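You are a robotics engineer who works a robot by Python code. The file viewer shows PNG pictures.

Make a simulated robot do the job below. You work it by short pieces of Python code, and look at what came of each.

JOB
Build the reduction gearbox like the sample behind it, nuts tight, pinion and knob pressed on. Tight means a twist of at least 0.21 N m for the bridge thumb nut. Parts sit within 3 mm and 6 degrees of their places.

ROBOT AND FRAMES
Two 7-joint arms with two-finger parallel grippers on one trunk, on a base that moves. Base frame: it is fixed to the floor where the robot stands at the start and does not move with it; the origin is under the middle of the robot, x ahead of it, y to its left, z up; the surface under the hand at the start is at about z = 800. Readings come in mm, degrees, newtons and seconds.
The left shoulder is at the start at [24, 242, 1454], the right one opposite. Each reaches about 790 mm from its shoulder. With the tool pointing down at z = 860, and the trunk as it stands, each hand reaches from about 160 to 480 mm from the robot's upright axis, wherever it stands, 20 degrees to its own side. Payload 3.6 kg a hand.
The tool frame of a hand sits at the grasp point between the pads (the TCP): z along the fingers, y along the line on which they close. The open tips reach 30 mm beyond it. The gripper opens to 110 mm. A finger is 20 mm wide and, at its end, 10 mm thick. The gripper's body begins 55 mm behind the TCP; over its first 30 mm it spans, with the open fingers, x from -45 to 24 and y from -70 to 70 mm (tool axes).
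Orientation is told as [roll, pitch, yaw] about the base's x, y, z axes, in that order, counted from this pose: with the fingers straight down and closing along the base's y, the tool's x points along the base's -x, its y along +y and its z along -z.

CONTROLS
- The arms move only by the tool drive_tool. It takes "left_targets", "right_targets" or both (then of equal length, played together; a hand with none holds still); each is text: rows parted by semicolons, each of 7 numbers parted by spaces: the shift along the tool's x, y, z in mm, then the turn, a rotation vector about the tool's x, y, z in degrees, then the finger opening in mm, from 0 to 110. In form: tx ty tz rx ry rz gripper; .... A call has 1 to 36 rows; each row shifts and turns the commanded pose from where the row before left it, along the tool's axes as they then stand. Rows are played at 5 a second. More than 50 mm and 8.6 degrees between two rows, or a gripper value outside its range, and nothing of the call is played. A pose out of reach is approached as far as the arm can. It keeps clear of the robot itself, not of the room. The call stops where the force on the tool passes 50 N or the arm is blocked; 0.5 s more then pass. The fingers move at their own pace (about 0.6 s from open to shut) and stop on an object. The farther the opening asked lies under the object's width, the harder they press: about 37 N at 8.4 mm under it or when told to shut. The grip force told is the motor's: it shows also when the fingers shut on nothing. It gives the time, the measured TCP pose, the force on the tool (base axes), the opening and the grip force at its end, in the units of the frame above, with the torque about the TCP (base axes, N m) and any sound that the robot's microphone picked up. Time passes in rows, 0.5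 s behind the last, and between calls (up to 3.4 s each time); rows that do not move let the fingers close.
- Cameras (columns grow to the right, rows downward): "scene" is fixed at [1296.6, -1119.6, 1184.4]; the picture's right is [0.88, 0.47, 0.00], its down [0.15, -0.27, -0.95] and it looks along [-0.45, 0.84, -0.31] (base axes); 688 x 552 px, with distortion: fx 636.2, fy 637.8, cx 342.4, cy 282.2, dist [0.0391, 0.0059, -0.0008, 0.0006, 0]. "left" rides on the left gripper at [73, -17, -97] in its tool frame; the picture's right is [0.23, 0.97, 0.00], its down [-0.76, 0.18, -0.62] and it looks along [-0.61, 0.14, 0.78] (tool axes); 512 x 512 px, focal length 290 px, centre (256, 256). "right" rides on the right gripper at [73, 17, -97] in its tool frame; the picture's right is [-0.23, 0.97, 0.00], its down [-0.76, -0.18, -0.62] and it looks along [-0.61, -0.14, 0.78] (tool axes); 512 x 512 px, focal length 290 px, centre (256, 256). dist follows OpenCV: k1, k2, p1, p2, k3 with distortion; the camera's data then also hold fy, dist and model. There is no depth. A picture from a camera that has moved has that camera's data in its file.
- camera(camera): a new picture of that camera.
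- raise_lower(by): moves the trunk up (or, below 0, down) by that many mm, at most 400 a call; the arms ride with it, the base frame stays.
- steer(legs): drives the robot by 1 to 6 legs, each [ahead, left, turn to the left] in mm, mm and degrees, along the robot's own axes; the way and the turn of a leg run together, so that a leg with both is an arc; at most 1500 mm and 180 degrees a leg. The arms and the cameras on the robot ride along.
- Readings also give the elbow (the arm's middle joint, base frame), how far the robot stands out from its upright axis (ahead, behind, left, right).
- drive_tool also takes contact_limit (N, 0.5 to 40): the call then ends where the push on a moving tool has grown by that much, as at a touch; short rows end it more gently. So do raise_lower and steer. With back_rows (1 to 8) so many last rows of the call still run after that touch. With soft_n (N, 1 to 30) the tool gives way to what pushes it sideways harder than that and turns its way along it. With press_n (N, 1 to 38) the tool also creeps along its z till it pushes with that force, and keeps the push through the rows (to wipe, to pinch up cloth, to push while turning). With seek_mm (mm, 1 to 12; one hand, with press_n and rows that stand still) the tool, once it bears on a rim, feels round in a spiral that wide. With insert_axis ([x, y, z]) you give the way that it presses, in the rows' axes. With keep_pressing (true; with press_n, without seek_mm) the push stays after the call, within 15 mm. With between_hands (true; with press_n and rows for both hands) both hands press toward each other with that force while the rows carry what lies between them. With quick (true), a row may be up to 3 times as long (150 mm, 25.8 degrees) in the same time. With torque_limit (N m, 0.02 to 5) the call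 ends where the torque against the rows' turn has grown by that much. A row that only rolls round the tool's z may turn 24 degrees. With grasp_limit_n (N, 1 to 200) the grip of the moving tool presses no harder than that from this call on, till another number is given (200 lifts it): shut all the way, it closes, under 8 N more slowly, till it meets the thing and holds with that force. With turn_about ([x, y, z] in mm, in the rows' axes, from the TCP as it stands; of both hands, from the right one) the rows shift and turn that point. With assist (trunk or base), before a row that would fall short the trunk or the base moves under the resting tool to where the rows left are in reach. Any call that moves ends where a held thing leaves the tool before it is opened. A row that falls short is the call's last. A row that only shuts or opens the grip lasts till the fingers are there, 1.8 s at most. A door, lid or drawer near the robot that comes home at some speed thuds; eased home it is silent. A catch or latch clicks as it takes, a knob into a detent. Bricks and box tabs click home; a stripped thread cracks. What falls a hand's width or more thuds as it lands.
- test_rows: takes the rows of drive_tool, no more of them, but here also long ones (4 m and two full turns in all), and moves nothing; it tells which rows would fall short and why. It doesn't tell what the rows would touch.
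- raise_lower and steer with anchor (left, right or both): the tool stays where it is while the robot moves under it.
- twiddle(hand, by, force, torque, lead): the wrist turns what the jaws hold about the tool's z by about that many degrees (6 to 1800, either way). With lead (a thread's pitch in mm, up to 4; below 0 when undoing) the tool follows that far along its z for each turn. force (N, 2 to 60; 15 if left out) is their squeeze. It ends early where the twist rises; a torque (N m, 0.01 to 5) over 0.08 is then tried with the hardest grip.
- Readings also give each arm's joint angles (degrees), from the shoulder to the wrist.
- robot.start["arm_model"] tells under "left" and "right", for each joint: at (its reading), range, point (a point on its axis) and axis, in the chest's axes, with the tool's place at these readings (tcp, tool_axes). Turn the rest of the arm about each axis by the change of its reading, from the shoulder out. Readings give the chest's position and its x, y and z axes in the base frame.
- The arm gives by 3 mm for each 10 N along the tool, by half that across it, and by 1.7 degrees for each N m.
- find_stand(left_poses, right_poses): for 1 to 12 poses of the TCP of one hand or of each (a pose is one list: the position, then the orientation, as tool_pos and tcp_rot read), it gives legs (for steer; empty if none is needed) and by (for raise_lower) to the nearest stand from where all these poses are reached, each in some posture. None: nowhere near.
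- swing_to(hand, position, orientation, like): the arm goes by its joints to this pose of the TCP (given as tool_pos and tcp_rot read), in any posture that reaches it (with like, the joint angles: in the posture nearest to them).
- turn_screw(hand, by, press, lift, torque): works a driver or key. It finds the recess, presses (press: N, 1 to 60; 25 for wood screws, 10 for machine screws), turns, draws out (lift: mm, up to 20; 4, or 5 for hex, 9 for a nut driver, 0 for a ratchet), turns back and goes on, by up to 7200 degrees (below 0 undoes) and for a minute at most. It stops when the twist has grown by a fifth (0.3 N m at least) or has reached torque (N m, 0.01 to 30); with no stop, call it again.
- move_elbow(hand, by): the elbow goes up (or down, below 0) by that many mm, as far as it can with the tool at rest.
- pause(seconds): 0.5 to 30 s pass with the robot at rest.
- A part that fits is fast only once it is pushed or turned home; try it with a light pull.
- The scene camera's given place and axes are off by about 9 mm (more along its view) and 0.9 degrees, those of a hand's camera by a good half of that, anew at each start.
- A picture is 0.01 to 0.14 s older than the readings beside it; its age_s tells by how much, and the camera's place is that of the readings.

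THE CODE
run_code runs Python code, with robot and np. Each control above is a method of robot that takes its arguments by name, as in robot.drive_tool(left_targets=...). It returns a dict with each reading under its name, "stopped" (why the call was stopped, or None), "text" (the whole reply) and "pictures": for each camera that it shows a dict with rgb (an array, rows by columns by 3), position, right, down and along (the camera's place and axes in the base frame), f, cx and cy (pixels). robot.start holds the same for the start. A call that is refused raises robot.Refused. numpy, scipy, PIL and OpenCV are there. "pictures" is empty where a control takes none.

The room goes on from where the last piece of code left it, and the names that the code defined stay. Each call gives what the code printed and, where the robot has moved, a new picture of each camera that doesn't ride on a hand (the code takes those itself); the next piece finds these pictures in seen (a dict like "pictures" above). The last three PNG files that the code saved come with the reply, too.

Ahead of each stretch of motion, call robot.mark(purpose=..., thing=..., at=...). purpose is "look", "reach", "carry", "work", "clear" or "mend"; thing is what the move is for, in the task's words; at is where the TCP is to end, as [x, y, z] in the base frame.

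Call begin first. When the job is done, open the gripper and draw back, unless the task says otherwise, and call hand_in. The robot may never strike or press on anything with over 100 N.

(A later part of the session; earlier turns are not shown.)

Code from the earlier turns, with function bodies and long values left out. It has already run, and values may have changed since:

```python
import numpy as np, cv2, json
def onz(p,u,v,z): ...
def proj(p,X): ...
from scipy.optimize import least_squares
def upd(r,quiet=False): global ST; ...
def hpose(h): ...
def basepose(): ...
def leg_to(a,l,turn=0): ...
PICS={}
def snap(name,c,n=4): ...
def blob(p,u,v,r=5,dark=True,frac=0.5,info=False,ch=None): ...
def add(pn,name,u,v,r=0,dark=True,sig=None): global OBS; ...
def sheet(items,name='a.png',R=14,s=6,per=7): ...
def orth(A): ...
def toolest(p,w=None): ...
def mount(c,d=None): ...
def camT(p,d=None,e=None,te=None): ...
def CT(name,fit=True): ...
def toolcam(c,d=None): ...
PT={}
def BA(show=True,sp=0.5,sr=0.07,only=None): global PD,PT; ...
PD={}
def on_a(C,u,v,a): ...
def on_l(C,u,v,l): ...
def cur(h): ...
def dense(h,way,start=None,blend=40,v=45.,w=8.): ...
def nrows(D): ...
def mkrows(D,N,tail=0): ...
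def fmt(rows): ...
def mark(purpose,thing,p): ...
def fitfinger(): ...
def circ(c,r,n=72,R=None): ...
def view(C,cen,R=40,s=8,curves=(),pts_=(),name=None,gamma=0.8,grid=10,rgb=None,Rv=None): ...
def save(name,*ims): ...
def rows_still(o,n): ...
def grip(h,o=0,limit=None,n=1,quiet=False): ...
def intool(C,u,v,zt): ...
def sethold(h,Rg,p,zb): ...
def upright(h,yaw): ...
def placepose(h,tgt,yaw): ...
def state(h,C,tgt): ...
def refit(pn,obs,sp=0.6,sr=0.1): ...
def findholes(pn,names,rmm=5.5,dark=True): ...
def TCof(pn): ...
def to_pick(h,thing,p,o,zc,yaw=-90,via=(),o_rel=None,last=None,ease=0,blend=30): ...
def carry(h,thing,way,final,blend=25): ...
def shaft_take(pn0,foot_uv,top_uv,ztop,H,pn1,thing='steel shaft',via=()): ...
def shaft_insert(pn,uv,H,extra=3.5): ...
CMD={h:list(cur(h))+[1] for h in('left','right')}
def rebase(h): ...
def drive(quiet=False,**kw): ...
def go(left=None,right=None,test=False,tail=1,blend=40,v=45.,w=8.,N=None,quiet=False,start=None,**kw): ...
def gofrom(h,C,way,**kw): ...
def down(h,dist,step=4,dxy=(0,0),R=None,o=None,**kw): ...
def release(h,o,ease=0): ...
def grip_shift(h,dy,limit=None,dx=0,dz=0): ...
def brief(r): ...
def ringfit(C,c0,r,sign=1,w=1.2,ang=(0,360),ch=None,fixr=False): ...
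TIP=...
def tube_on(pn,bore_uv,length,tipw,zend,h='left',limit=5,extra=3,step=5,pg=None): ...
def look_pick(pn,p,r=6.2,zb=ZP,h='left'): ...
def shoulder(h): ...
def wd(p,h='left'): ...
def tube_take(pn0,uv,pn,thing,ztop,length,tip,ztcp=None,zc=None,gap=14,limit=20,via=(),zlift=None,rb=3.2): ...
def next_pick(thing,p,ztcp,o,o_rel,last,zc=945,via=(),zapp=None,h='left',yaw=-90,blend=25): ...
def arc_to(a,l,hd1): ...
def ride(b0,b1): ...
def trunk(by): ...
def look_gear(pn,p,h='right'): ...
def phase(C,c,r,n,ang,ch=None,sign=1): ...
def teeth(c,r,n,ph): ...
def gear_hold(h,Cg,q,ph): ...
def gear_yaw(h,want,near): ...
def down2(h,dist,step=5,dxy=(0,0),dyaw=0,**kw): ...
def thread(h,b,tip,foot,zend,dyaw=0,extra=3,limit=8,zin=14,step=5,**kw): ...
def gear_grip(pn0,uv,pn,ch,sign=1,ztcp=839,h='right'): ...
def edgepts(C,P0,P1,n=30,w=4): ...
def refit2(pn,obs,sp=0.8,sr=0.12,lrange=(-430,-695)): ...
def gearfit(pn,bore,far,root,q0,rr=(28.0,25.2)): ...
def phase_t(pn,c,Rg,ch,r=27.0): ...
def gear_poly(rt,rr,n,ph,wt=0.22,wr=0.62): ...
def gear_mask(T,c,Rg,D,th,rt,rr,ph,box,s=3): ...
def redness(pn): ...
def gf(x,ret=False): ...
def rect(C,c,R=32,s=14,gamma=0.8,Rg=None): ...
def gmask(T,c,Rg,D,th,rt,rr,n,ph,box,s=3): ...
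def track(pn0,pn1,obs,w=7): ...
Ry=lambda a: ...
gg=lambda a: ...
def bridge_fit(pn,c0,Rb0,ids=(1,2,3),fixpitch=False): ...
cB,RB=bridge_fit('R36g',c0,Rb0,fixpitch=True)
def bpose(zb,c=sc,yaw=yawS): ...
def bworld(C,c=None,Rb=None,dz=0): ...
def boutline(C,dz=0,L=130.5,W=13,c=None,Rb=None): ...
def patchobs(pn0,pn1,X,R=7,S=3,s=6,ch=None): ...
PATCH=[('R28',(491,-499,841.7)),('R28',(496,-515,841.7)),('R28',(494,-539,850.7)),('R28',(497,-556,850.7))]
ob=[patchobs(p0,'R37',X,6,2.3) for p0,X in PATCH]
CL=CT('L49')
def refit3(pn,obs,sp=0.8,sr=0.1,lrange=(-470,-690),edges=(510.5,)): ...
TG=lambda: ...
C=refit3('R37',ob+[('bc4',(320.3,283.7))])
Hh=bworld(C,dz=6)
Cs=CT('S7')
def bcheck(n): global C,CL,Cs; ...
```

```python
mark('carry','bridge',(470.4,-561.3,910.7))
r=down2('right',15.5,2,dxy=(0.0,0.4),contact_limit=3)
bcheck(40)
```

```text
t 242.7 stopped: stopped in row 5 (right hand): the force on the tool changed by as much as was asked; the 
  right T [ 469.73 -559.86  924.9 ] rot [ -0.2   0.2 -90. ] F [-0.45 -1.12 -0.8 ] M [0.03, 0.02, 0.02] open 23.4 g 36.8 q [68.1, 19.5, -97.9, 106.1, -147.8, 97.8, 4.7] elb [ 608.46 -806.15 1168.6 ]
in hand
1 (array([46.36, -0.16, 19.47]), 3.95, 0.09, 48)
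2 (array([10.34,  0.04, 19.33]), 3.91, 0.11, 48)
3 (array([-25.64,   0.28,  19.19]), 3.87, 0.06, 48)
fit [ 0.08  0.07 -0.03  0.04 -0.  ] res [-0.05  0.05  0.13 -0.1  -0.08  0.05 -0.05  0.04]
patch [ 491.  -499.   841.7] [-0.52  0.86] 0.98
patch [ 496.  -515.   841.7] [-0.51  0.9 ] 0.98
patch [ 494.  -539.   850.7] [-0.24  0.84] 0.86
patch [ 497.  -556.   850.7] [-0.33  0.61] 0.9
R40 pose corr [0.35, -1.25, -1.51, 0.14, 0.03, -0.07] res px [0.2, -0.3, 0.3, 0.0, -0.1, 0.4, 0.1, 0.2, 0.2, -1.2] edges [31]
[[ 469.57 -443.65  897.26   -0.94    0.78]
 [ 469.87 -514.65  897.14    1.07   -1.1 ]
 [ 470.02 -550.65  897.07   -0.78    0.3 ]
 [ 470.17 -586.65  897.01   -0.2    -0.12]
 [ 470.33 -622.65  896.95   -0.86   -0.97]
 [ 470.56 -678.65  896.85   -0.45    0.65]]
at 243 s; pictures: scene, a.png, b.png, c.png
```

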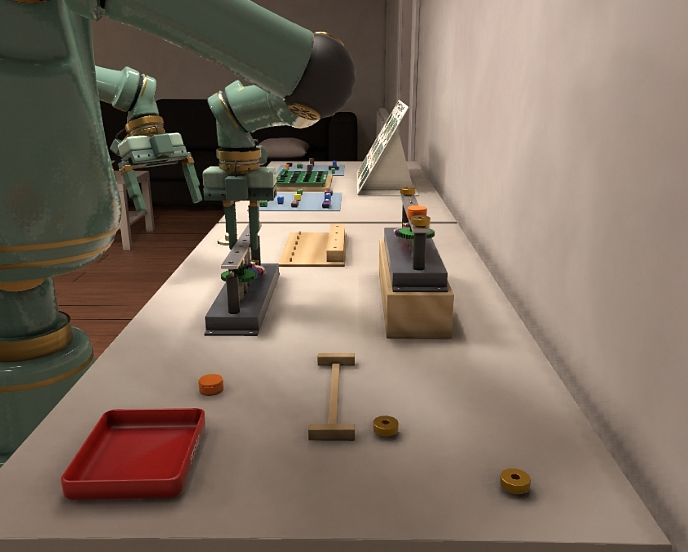

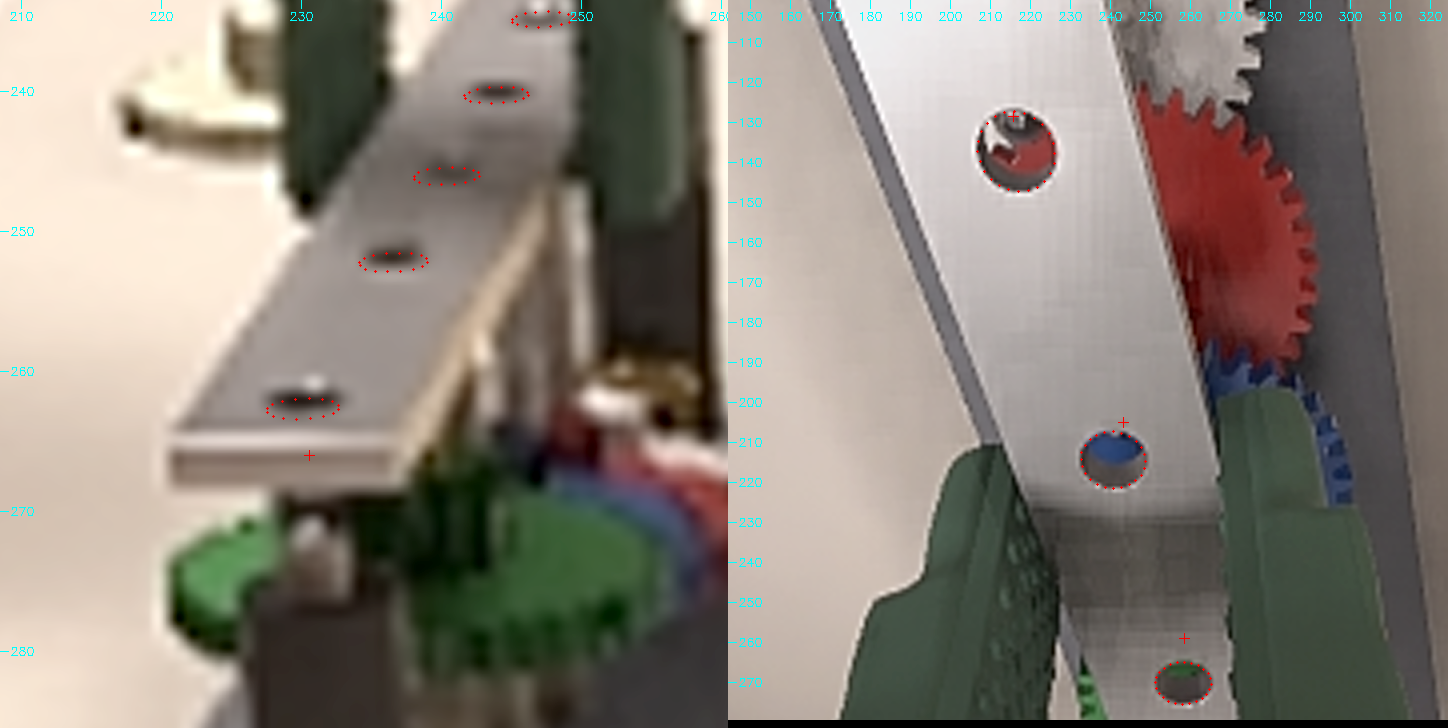

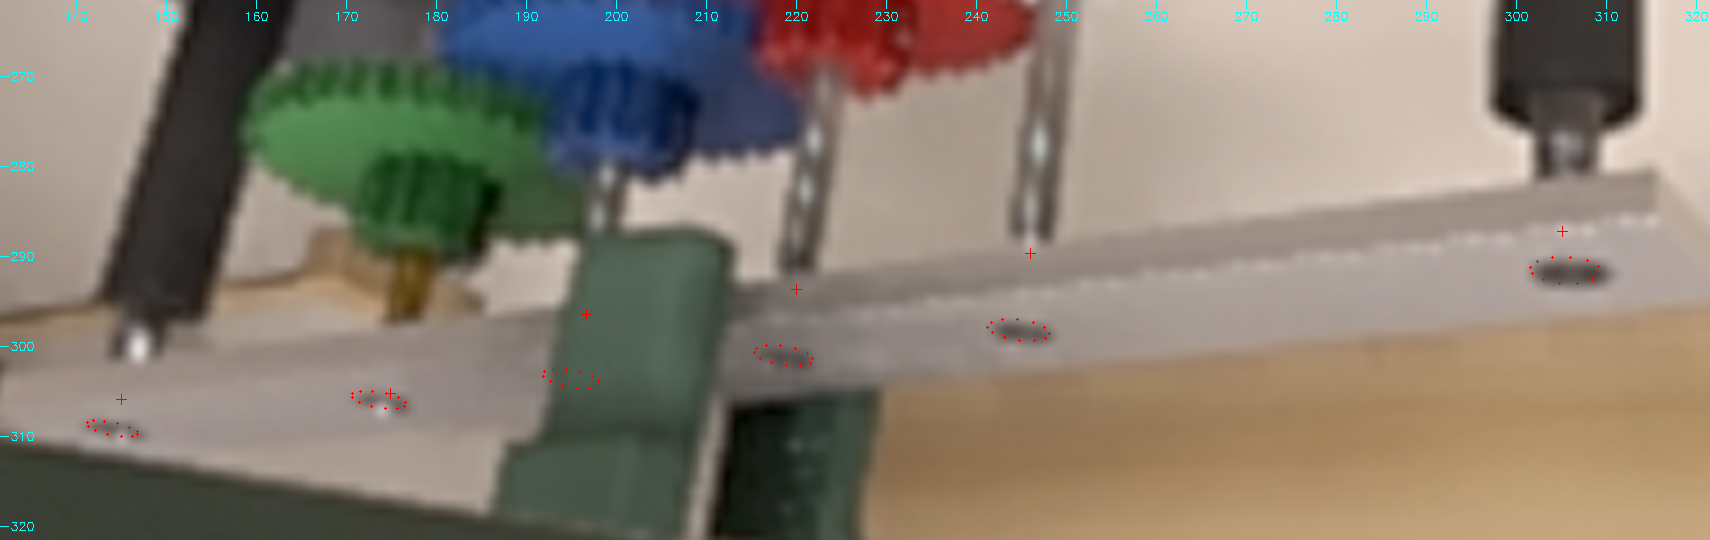

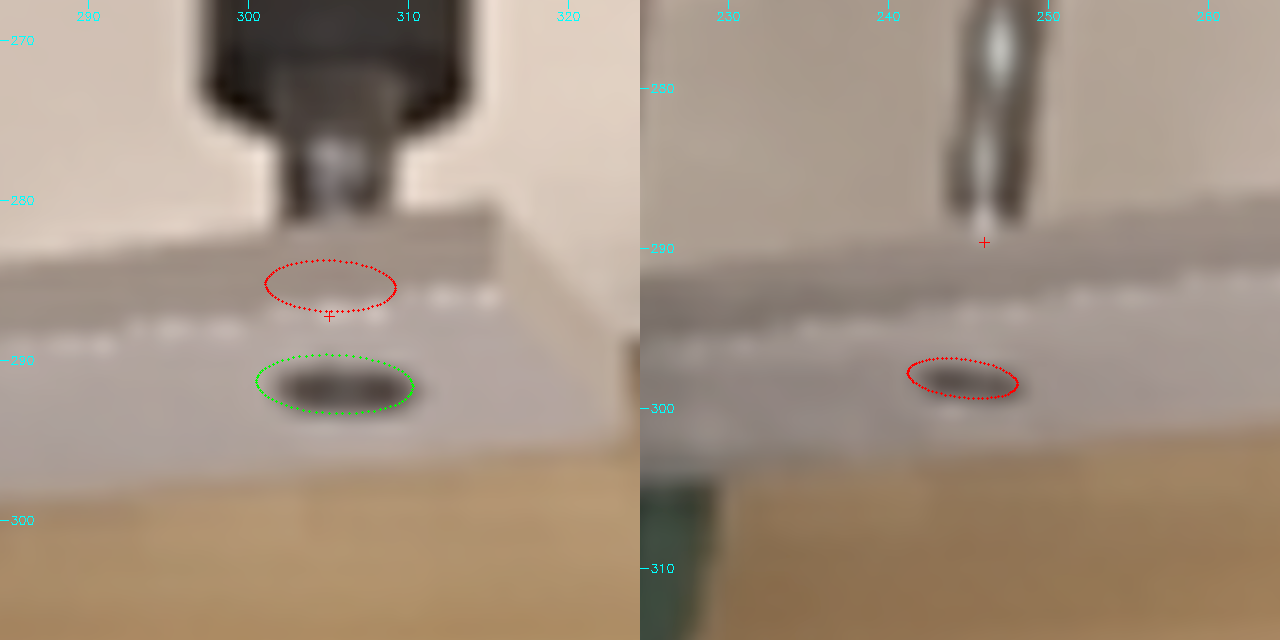

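```python
r=down2('right',13.5,1.7,dxy=(0.5,-0.6),contact_limit=4)
bcheck(41)
```

```text
t 245.0 stopped: 
  right T [ 471.52 -560.76  909.2 ] rot [ -0.2   0.2 -90. ] F [ 0.58  0.49 -2.4 ] M [0.01, -0.0, 0.01] open 23.4 g 37.2 q [66.7, 19.4, -98.5, 104.5, -148.5, 96.1, 4.6] elb [ 606.04 -810.3  1162.5 ]
in hand
1 (array([46.35, -0.17, 19.47]), 3.95, 0.05, 48)
2 (array([10.23,  0.06, 19.33]), 3.97, 0.15, 48)
3 (array([-25.69,   0.26,  19.19]), 3.88, 0.24, 48)
fit [ 0.16  0.12 -0.29  0.23  0.03] res [ 0.15  0.27 -0.3  -0.5   0.14  0.14 -0.58  0.23]
patch [ 491.  -499.   841.7] [0.68 0.28] 0.98
patch [ 496.  -515.   841.7] [0.68 0.32] 0.98
patch [ 494.  -539.   850.7] [0.63 0.8 ] 0.8
patch [ 497.  -556.   850.7] [0.57 0.37] 0.8
R41 pose corr [-0.63, -0.56, -0.25, 0.16, 0.03, -0.04] res px [-0.2, -0.2, -0.1, -0.1, 0.2, 0.8, 0.2, 0.1, 0.2, -0.7] edges [26]
[[ 470.08 -444.32  883.77   -0.43    0.11]
 [ 470.47 -515.32  883.64    1.67   -1.77]
 [ 470.66 -551.31  883.58   -0.14   -0.36]
 [ 470.85 -587.31  883.51    0.48   -0.78]
 [ 471.05 -623.31  883.45   -0.14   -1.64]
 [ 471.35 -679.31  883.35    0.33   -0.01]]
at 245 s; pictures: scene, a.png, b.png, c.png
```

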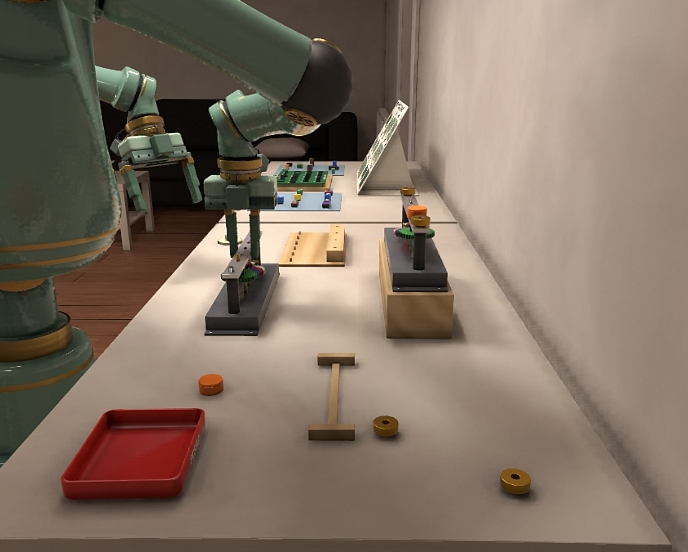

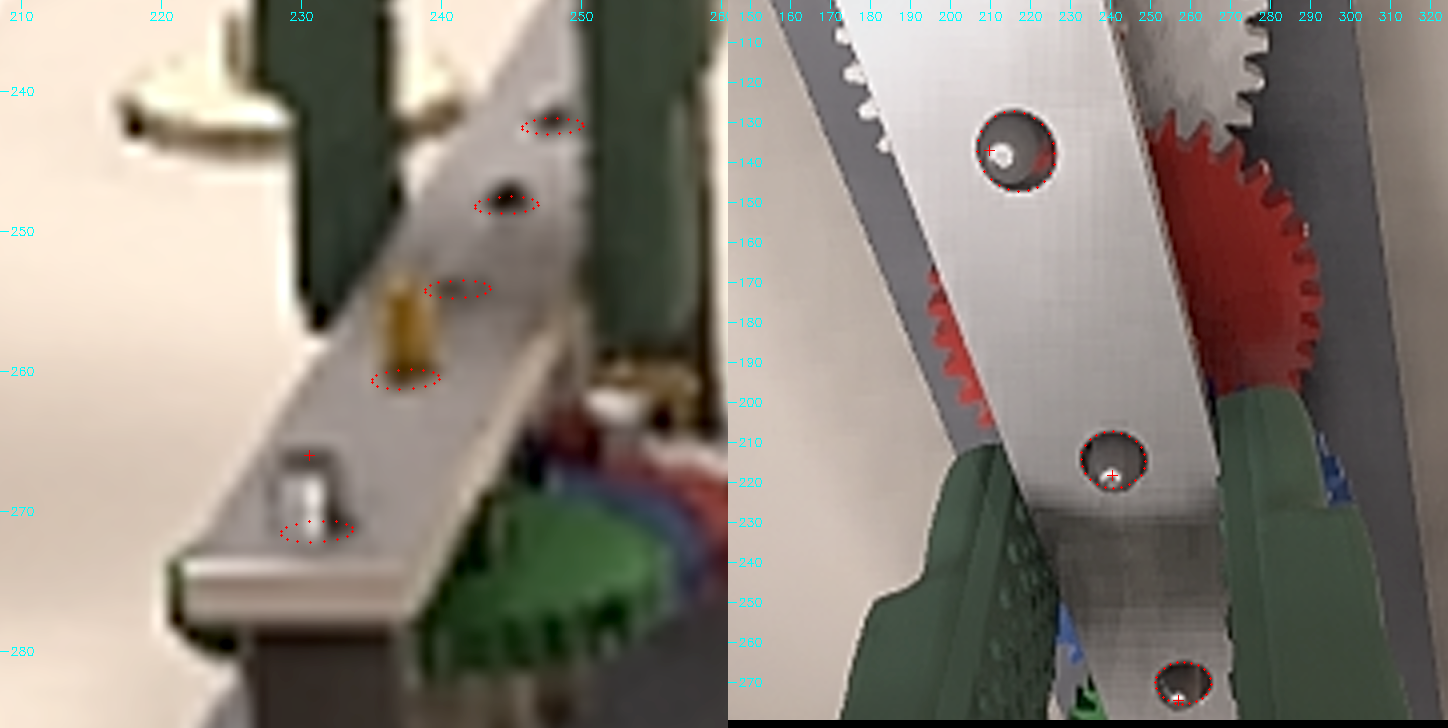

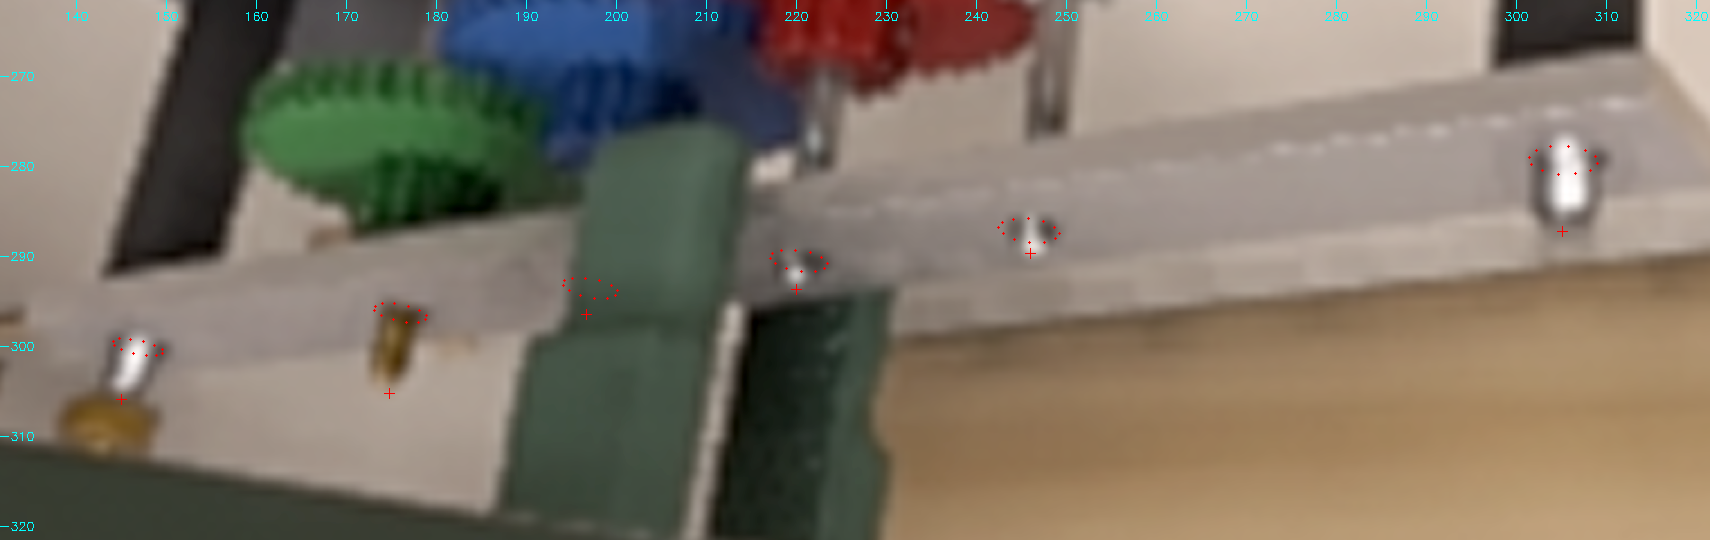

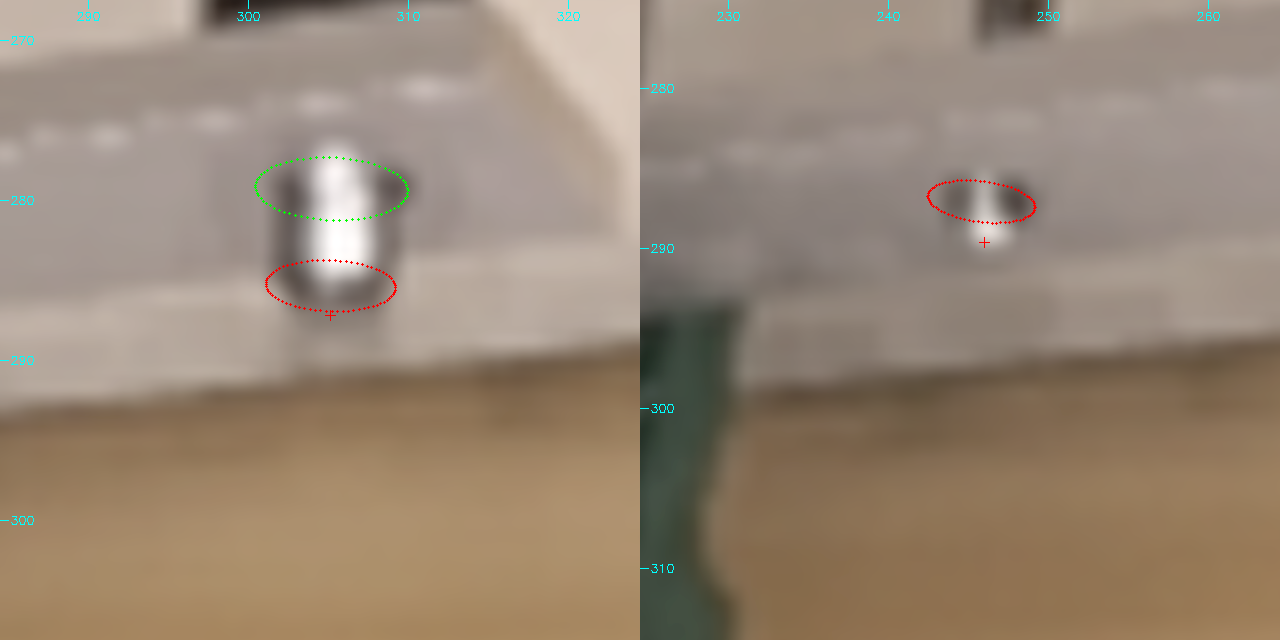

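```python
r=down('right',6,1.2,contact_limit=4)
print(r['text'][-600:])
bcheck(42)
```

```text
t 246.0 stopped: stopped in row 3 (right hand): the force on the tool changed by as much as was asked; the 
  right T [ 471.74 -560.53  909.  ] rot [ -0.2   0.2 -90. ] F [ 0.18 -0.31 -0.9 ] M [0.02, -0.03, 0.0] open 23.4 g 36.7 q [66.7, 19.3, -98.5, 104.4, -148.5, 96.1, 4.6] elb [ 606.04 -810.3  1162.5 ]
e: 36.7
right_joint angles: [66.7, 19.3, -98.5, 104.4, -148.5, 96.1, 4.6]
right_elbow: [905.5, -451.6, 1162.5]
right joints allow a turn about the tool's z of: [180.0, -210.0]
trunk travel left (down, up): [-417.0, 346.0]
robot x, y, heading: [473.9, -570.3, 60.9]
stands out: [421.0, 293.0, 586.0, 375.0]
chest position: [489.0, -548.2, 1303.1]
chest axes: [[0.4861, 0.8716, -0.0633], [-0.8733, 0.4871, -0.0001], [0.0308, 0.0553, 0.998]]
stopped in row 3 (right hand): the force on the tool changed by as much as was asked; the commanded pose now lies on the row's line, as far along as the tool got
in hand
1 (array([46.33, -0.2 , 19.47]), 3.97, 0.07, 48)
2 (array([10.24,  0.05, 19.33]), 3.96, 0.17, 48)
3 (array([-25.79,   0.2 ,  19.19]), 3.93, 0.18, 48)
fit [ 0.08  0.06 -0.2   0.01  0.01] res [ 0.26  0.12 -0.57 -0.17  0.3  -0.01 -0.4   0.01]
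patch [ 491.  -499.   841.7] [0.73 0.2 ] 0.98
patch [ 496.  -515.   841.7] [0.79 0.27] 0.98
patch [ 494.  -539.   850.7] [0.68 0.58] 0.83
patch [ 497.  -556.   850.7] [0.77 0.3 ] 0.77
R42 pose corr [-0.74, -0.51, -0.35, 0.17, 0.03, -0.04] res px [-0.1, -0.3, -0.1, -0.0, 0.2, 0.6, 0.0, 0.2, 0.1, -0.8] edges [29]
[[ 470.22 -444.06  883.48   -0.29    0.37]
 [ 470.59 -515.06  883.35    1.79   -1.51]
 [ 470.77 -551.06  883.29   -0.03   -0.11]
 [ 470.95 -587.06  883.23    0.58   -0.53]
 [ 471.14 -623.06  883.17   -0.05   -1.38]
 [ 471.43 -679.05  883.07    0.41    0.25]]
at 246 s; pictures: scene, a.png, b.png, c.png
```

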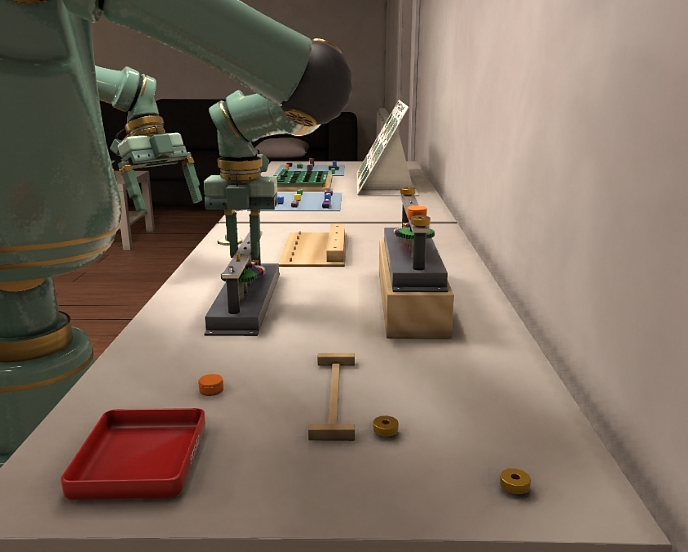

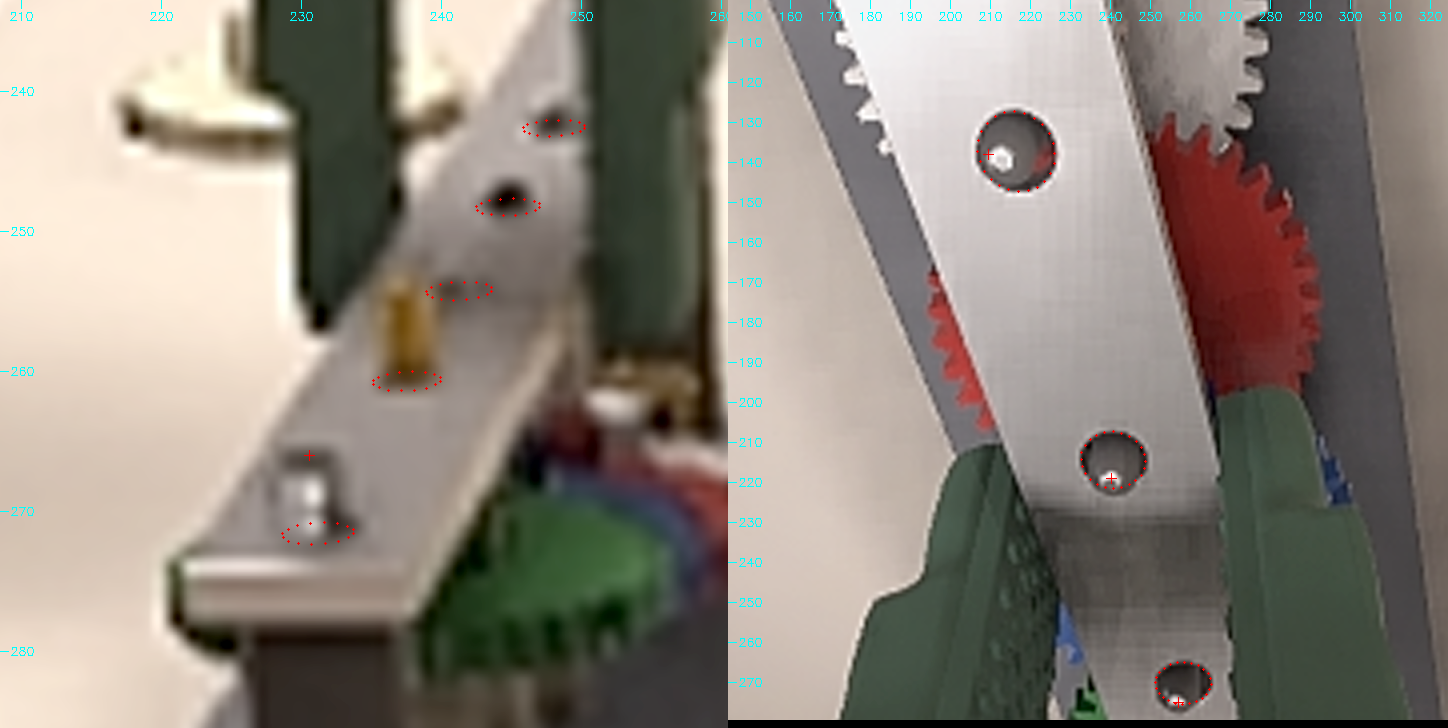

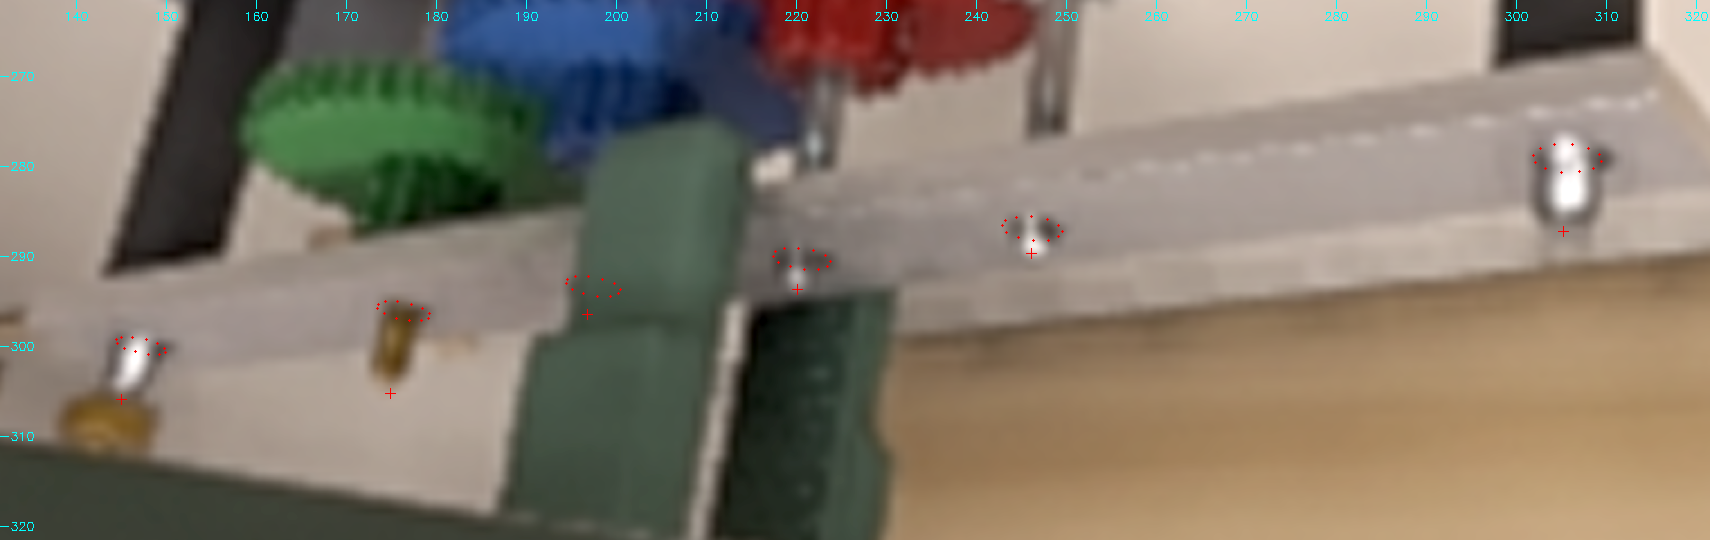

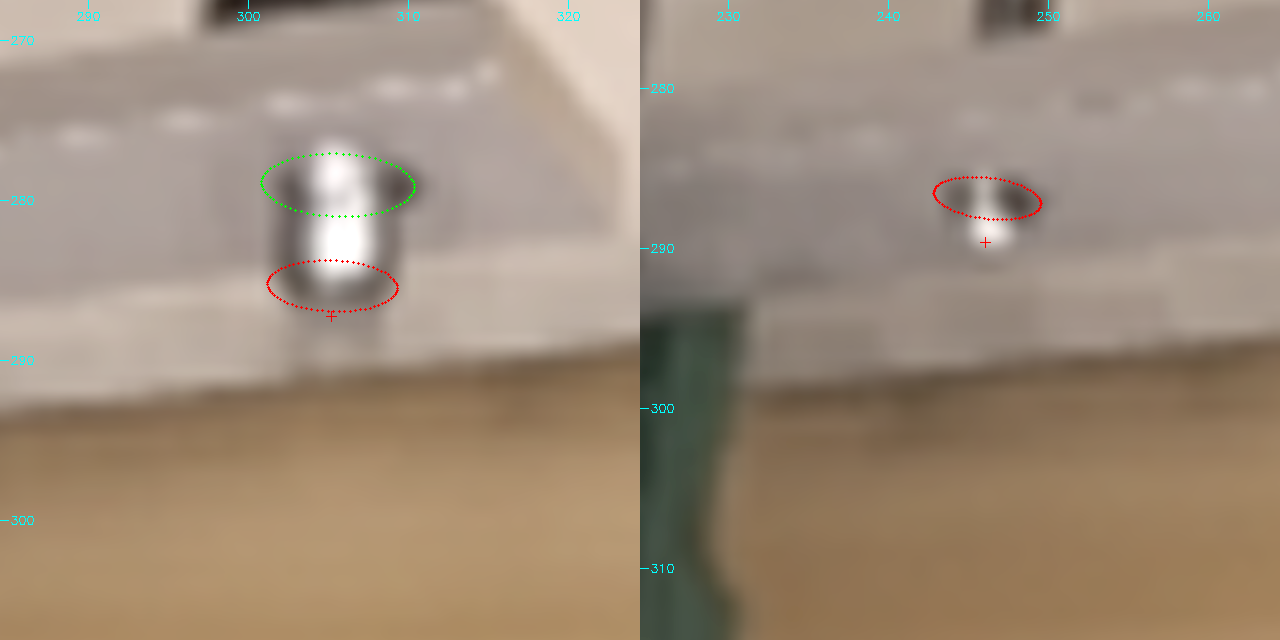

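```python
CL=CT('L48')
ims=[view(CL,(305,275),16,14,[circ([470.5,-444.4,883.4],8.5),circ([470.5,-444.4,825.4],8.5)]),view(CT('R34'),(261,260),16,14,[circ([471,-679.3,883.4],8.5)])]
save('a.png',*ims)
for nm,X in(('nut1',(690.2,-972.3,808)),('nut2',(808.5,-1066.9,808)),('knob',(478.2,-877,808))):
    out=[]
    for k,p in PICS.items():
        if p['cam']=='scene': continue
        C_=CT(k);d=(np.array(X)-C_['position'])@C_['along']
        if d>30:
            uv=proj(C_,np.array(X,float))
            if 10<uv[0]<500 and 10<uv[1]<300: out.append((k,np.round(uv).tolist(),round(d)))
    print(nm,out)
Cs=CT('S12')
save('b.png',*[view(Cs,np.array(X,float),22,11) for X in((690.2,-972.3,808),(808.5,-1066.9,808),(478.2,-877,808))])
save('c.png',view(CT('R35'),np.array([690.2,-972.3,808.]),35,8),view(CT('R36g'),np.array([690.2,-972.3,808.]),35,8,[circ([690.2,-972.3,811.6],15)]),view(Cs,np.array([751,-690,955.]),25,11))
```

```text
nut1 [('L2', [13.0, 294.0], 465), ('R3', [241.0, 280.0], 538), ('R12', [235.0, 269.0], 295), ('R29', [53.0, 282.0], 181), ('R30g', [51.0, 278.0], 177)]
nut2 []
knob [('R2', [243.0, 217.0], 397), ('tmp', [243.0, 217.0], 397), ('R3', [146.0, 182.0], 416), ('R4', [87.0, 270.0], 268), ('L33', [227.0, 283.0], 378), ('L33i', [224.0, 293.0], 361), ('L45', [90.0, 269.0], 544), ('L46', [90.0, 270.0], 544), ('L47', [90.0, 270.0], 544), ('L48', [90.0, 270.0], 544), ('L49', [89.0, 270.0], 544), ('L50', [89.0, 270.0], 544), ('L51', [89.0, 270.0], 544), ('L52', [89.0, 270.0], 544), ('L53', [89.0, 270.0], 543), ('L54', [90.0, 270.0], 544)]
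at 246 s; pictures: a.png, b.png, c.png
```

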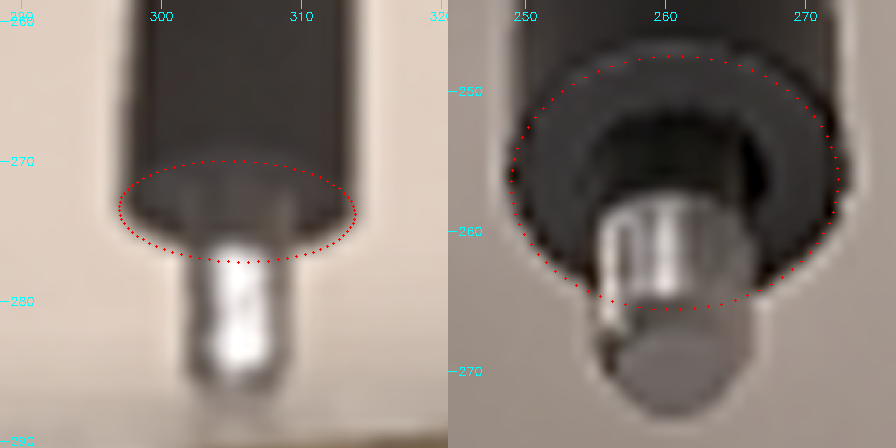

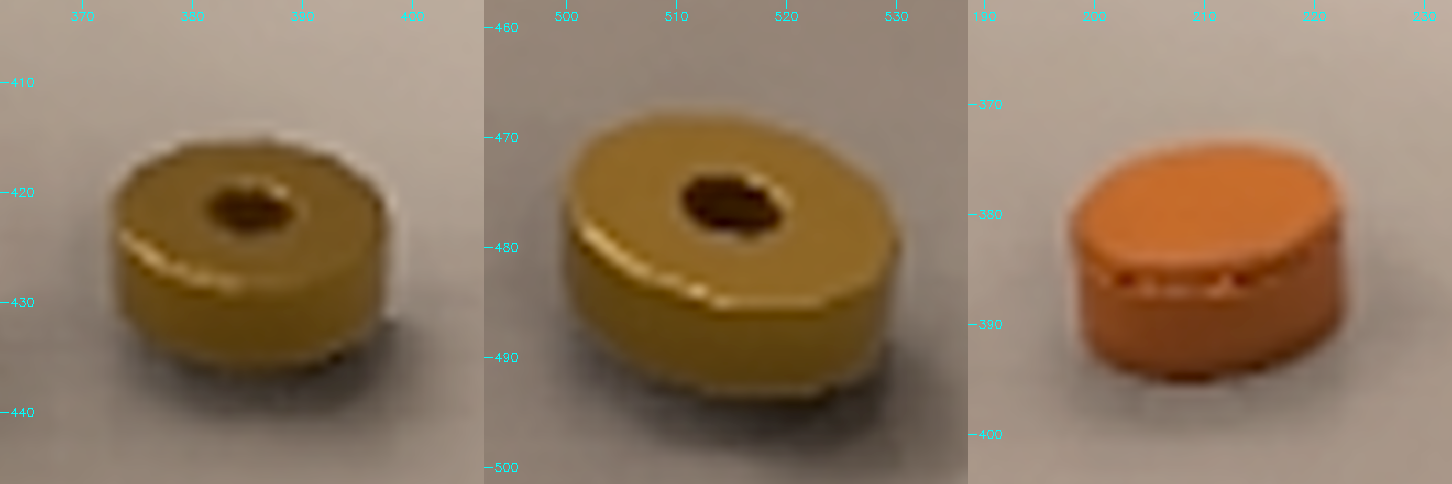

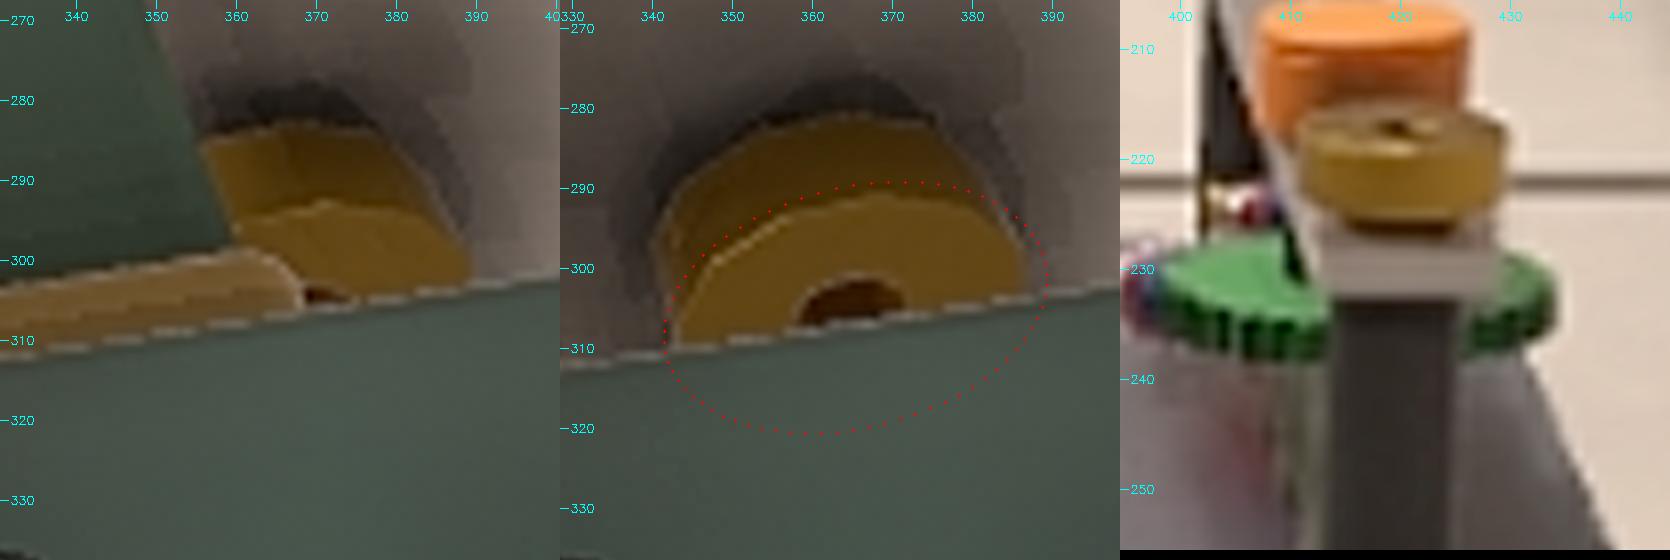

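```python
save('a.png',view(Cs,(345,425),55,8,Rv=30))
for uv in((308.5,431),(354.5,431),(353,424.5),(309.5,424.5)): print(onz(Cs,*uv,812.6))
P=PICS['S12']
for nm,uv in(('nut1',(385.2,421.6)),('nut2',(515,476.2))):
    u=blob(P,*uv,7);print(nm,u,onz(Cs,*u,811.6),onz(Cs,*u,812.5))
u=blob(PICS['R29'],53,278,10);print(u)
C_=CT('R29');save('b.png',view(C_,np.array([690.2,-972.3,808.]),35,8,[circ([690.2,-972.3,811.6],14),circ([690.2,-972.3,811.6],4.5)]),view(CT('R12'),np.array([690.2,-972.3,808.]),35,8,[circ([690.2,-972.3,811.6],14)]))
print(robot.twiddle.__doc__)
```

```text
[ 607.73 -993.67  812.6 ]
[ 656.73 -992.95  812.6 ]
[ 655.09 -980.04  812.6 ]
[ 607.92 -980.73  812.6 ]
nut1 (385.1317268041236, 421.784937922625) [ 690.25 -972.27  811.6 ] [ 690.17 -973.76  812.5 ]
nut2 (514.8603770897847, 476.2564829182815) [  808.5  -1066.91   811.6 ] [  808.13 -1068.17   812.5 ]
(50.04073284209788, 286.7529956212444)
None
at 246 s; pictures: a.png, b.png
```

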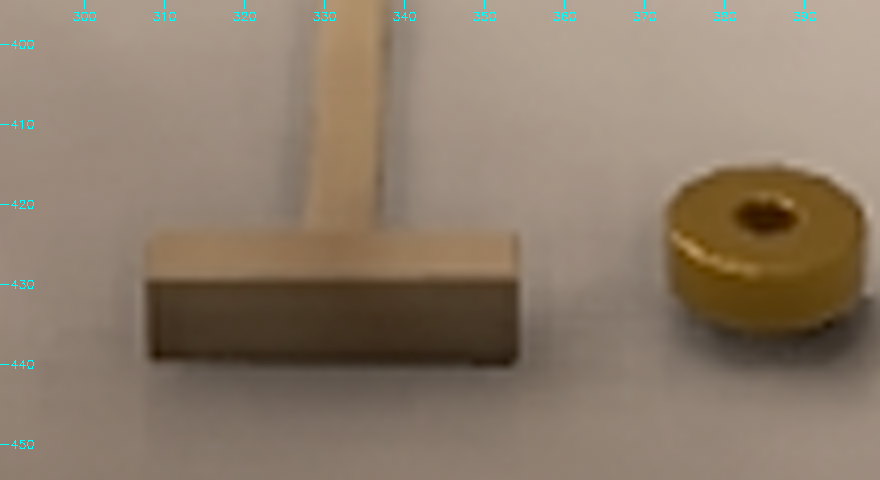

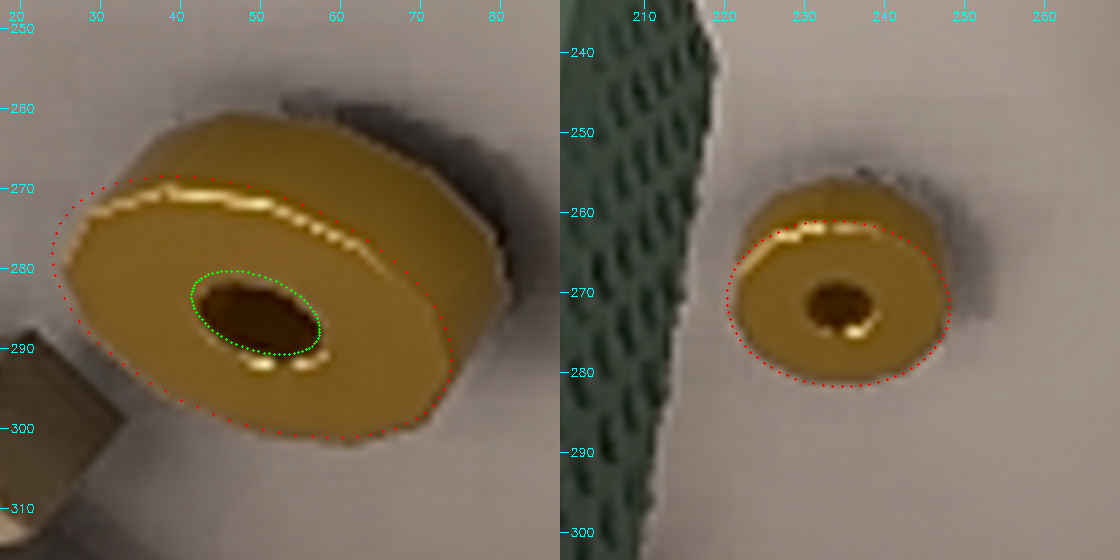

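```python
n1=np.array([690.2,-972.5,811.6])
t,R=CMD['right'][:2];mark('clear','bridge',(t[0],t[1],950))
release('right',42)
t,R=CMD['right'][:2]
WR=[((t[0],t[1],962),R,42),((590,-790,955),-108,42),((n1[0],n1[1],895),-125,42),((n1[0],n1[1],837.5),-125,42)]
r=go(right=WR,test=True,blend=28);assert 'every row' in r['text']
mark('reach','bridge thumb nut',(n1[0],n1[1],834))
r=go(right=WR,blend=28,tail=2)
snap('R43','right');snap('L55','left');C=CT('R43')
save('a.png',view(C,n1,60,7,[circ(n1,13.7),circ(n1,4.3)]))
CL=CT('L55');save('b.png',view(CL,np.array([470,-560,880.]),110,6,Rv=60))
```

```text
16 every row is in reach
rows 16 t 250.1 stopped: 
  right T [ 687.85 -973.24  838.4 ] rot [   0.1    0.4 -125. ] F [-0.27  0.58  0.  ] M [0.02, -0.03, 0.02] open 42.5 g 0.0 q [50.9, 80.1, -96.5, 95.1, -118.7, 49.4, -11.4] elb [  558.53 -1117.52  1244.5 ]
at 250 s; pictures: scene, a.png, b.png
```

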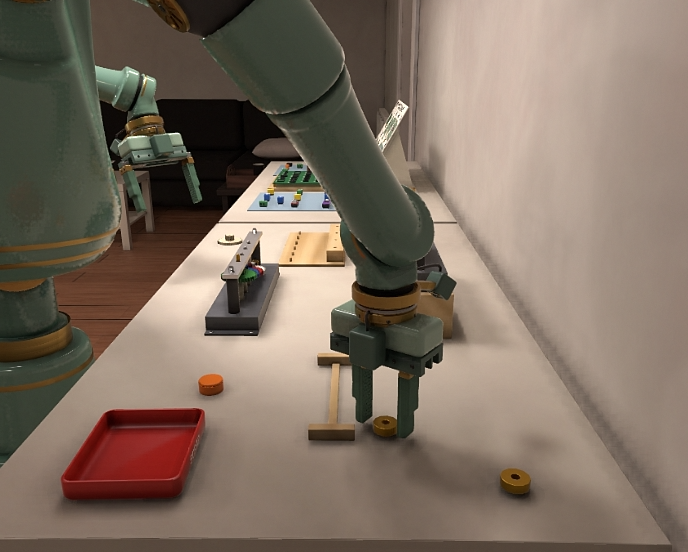

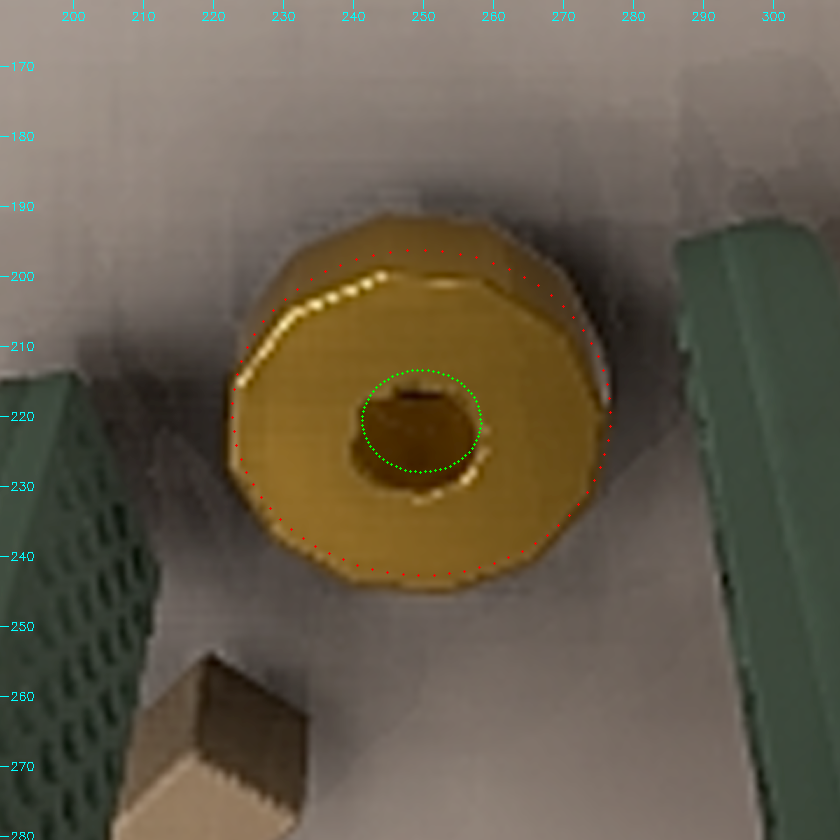

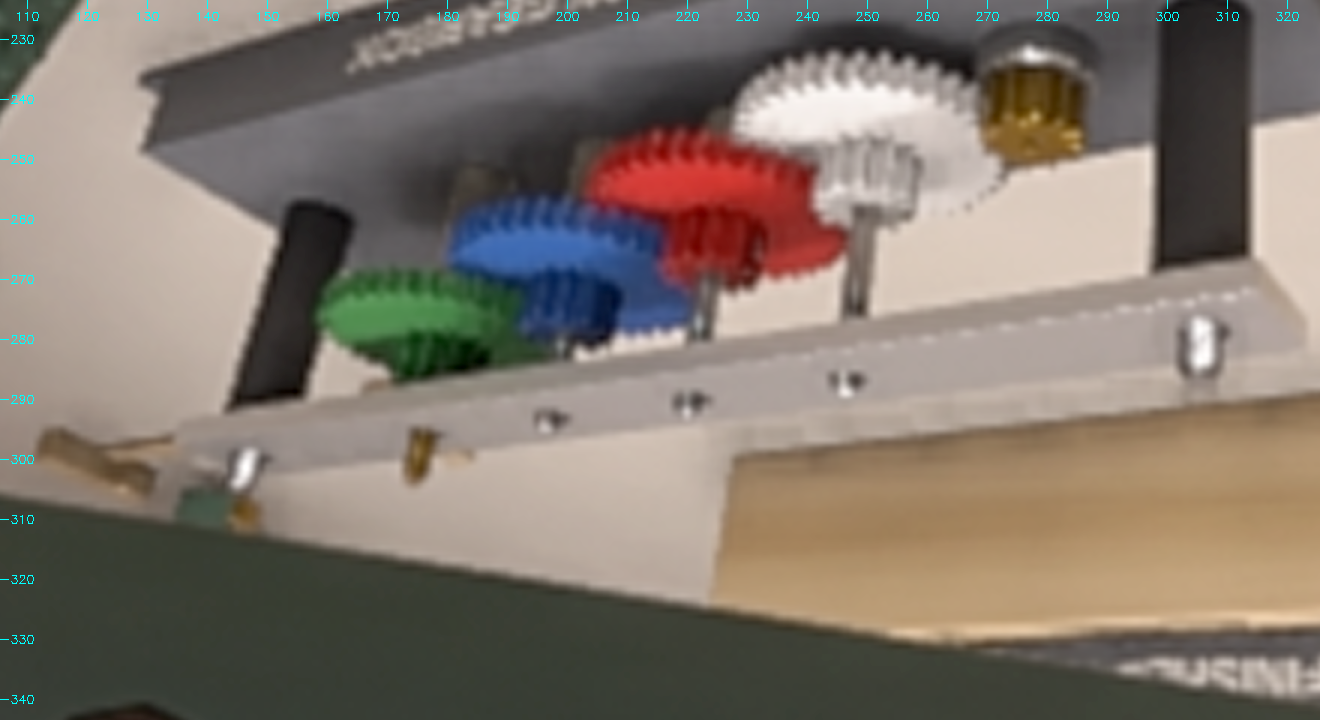

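```python
def nutfit(pn,V,zt):
    T=TCof(pn);Pp=np.array([onz(T,*v,zt) for v in V]);c=Pp.mean(0);d=Pp-c
    ph=np.degrees(np.angle(np.exp(12j*np.arctan2(d[:,1],d[:,0])).sum()))/12
    print('centre',c,'r',np.linalg.norm(d,axis=1).mean(),'phase',ph);return c,ph
V=[(244.5,199.7),(258.5,201.3),(270,209),(275.5,220.5),(274,232),(265,241),(252.5,245),(239.5,243.5),(228.5,236.5),(222.2,226),(223.3,215),(231.5,205.5)]
zt=C['t'][2]-811.6;print(C['t']);c,ph=nutfit('R43',V,zt)
T=TCof('R43');print(ringfit(T,c,4.3,sign=1,w=0.9))
save('a.png',view(T,c,35,12,[circ(c,4.3),teeth(c,13.7,12,ph)]))
```

```text
[ 687.49 -972.71  838.34]
centre [ 0.08  1.16 26.74] r 13.694709280472013 phase 5.456501026056563
(array([ 0.01,  1.1 , 26.74]), 4.59, 0.19, 48)
at 250 s; pictures: a.png
```

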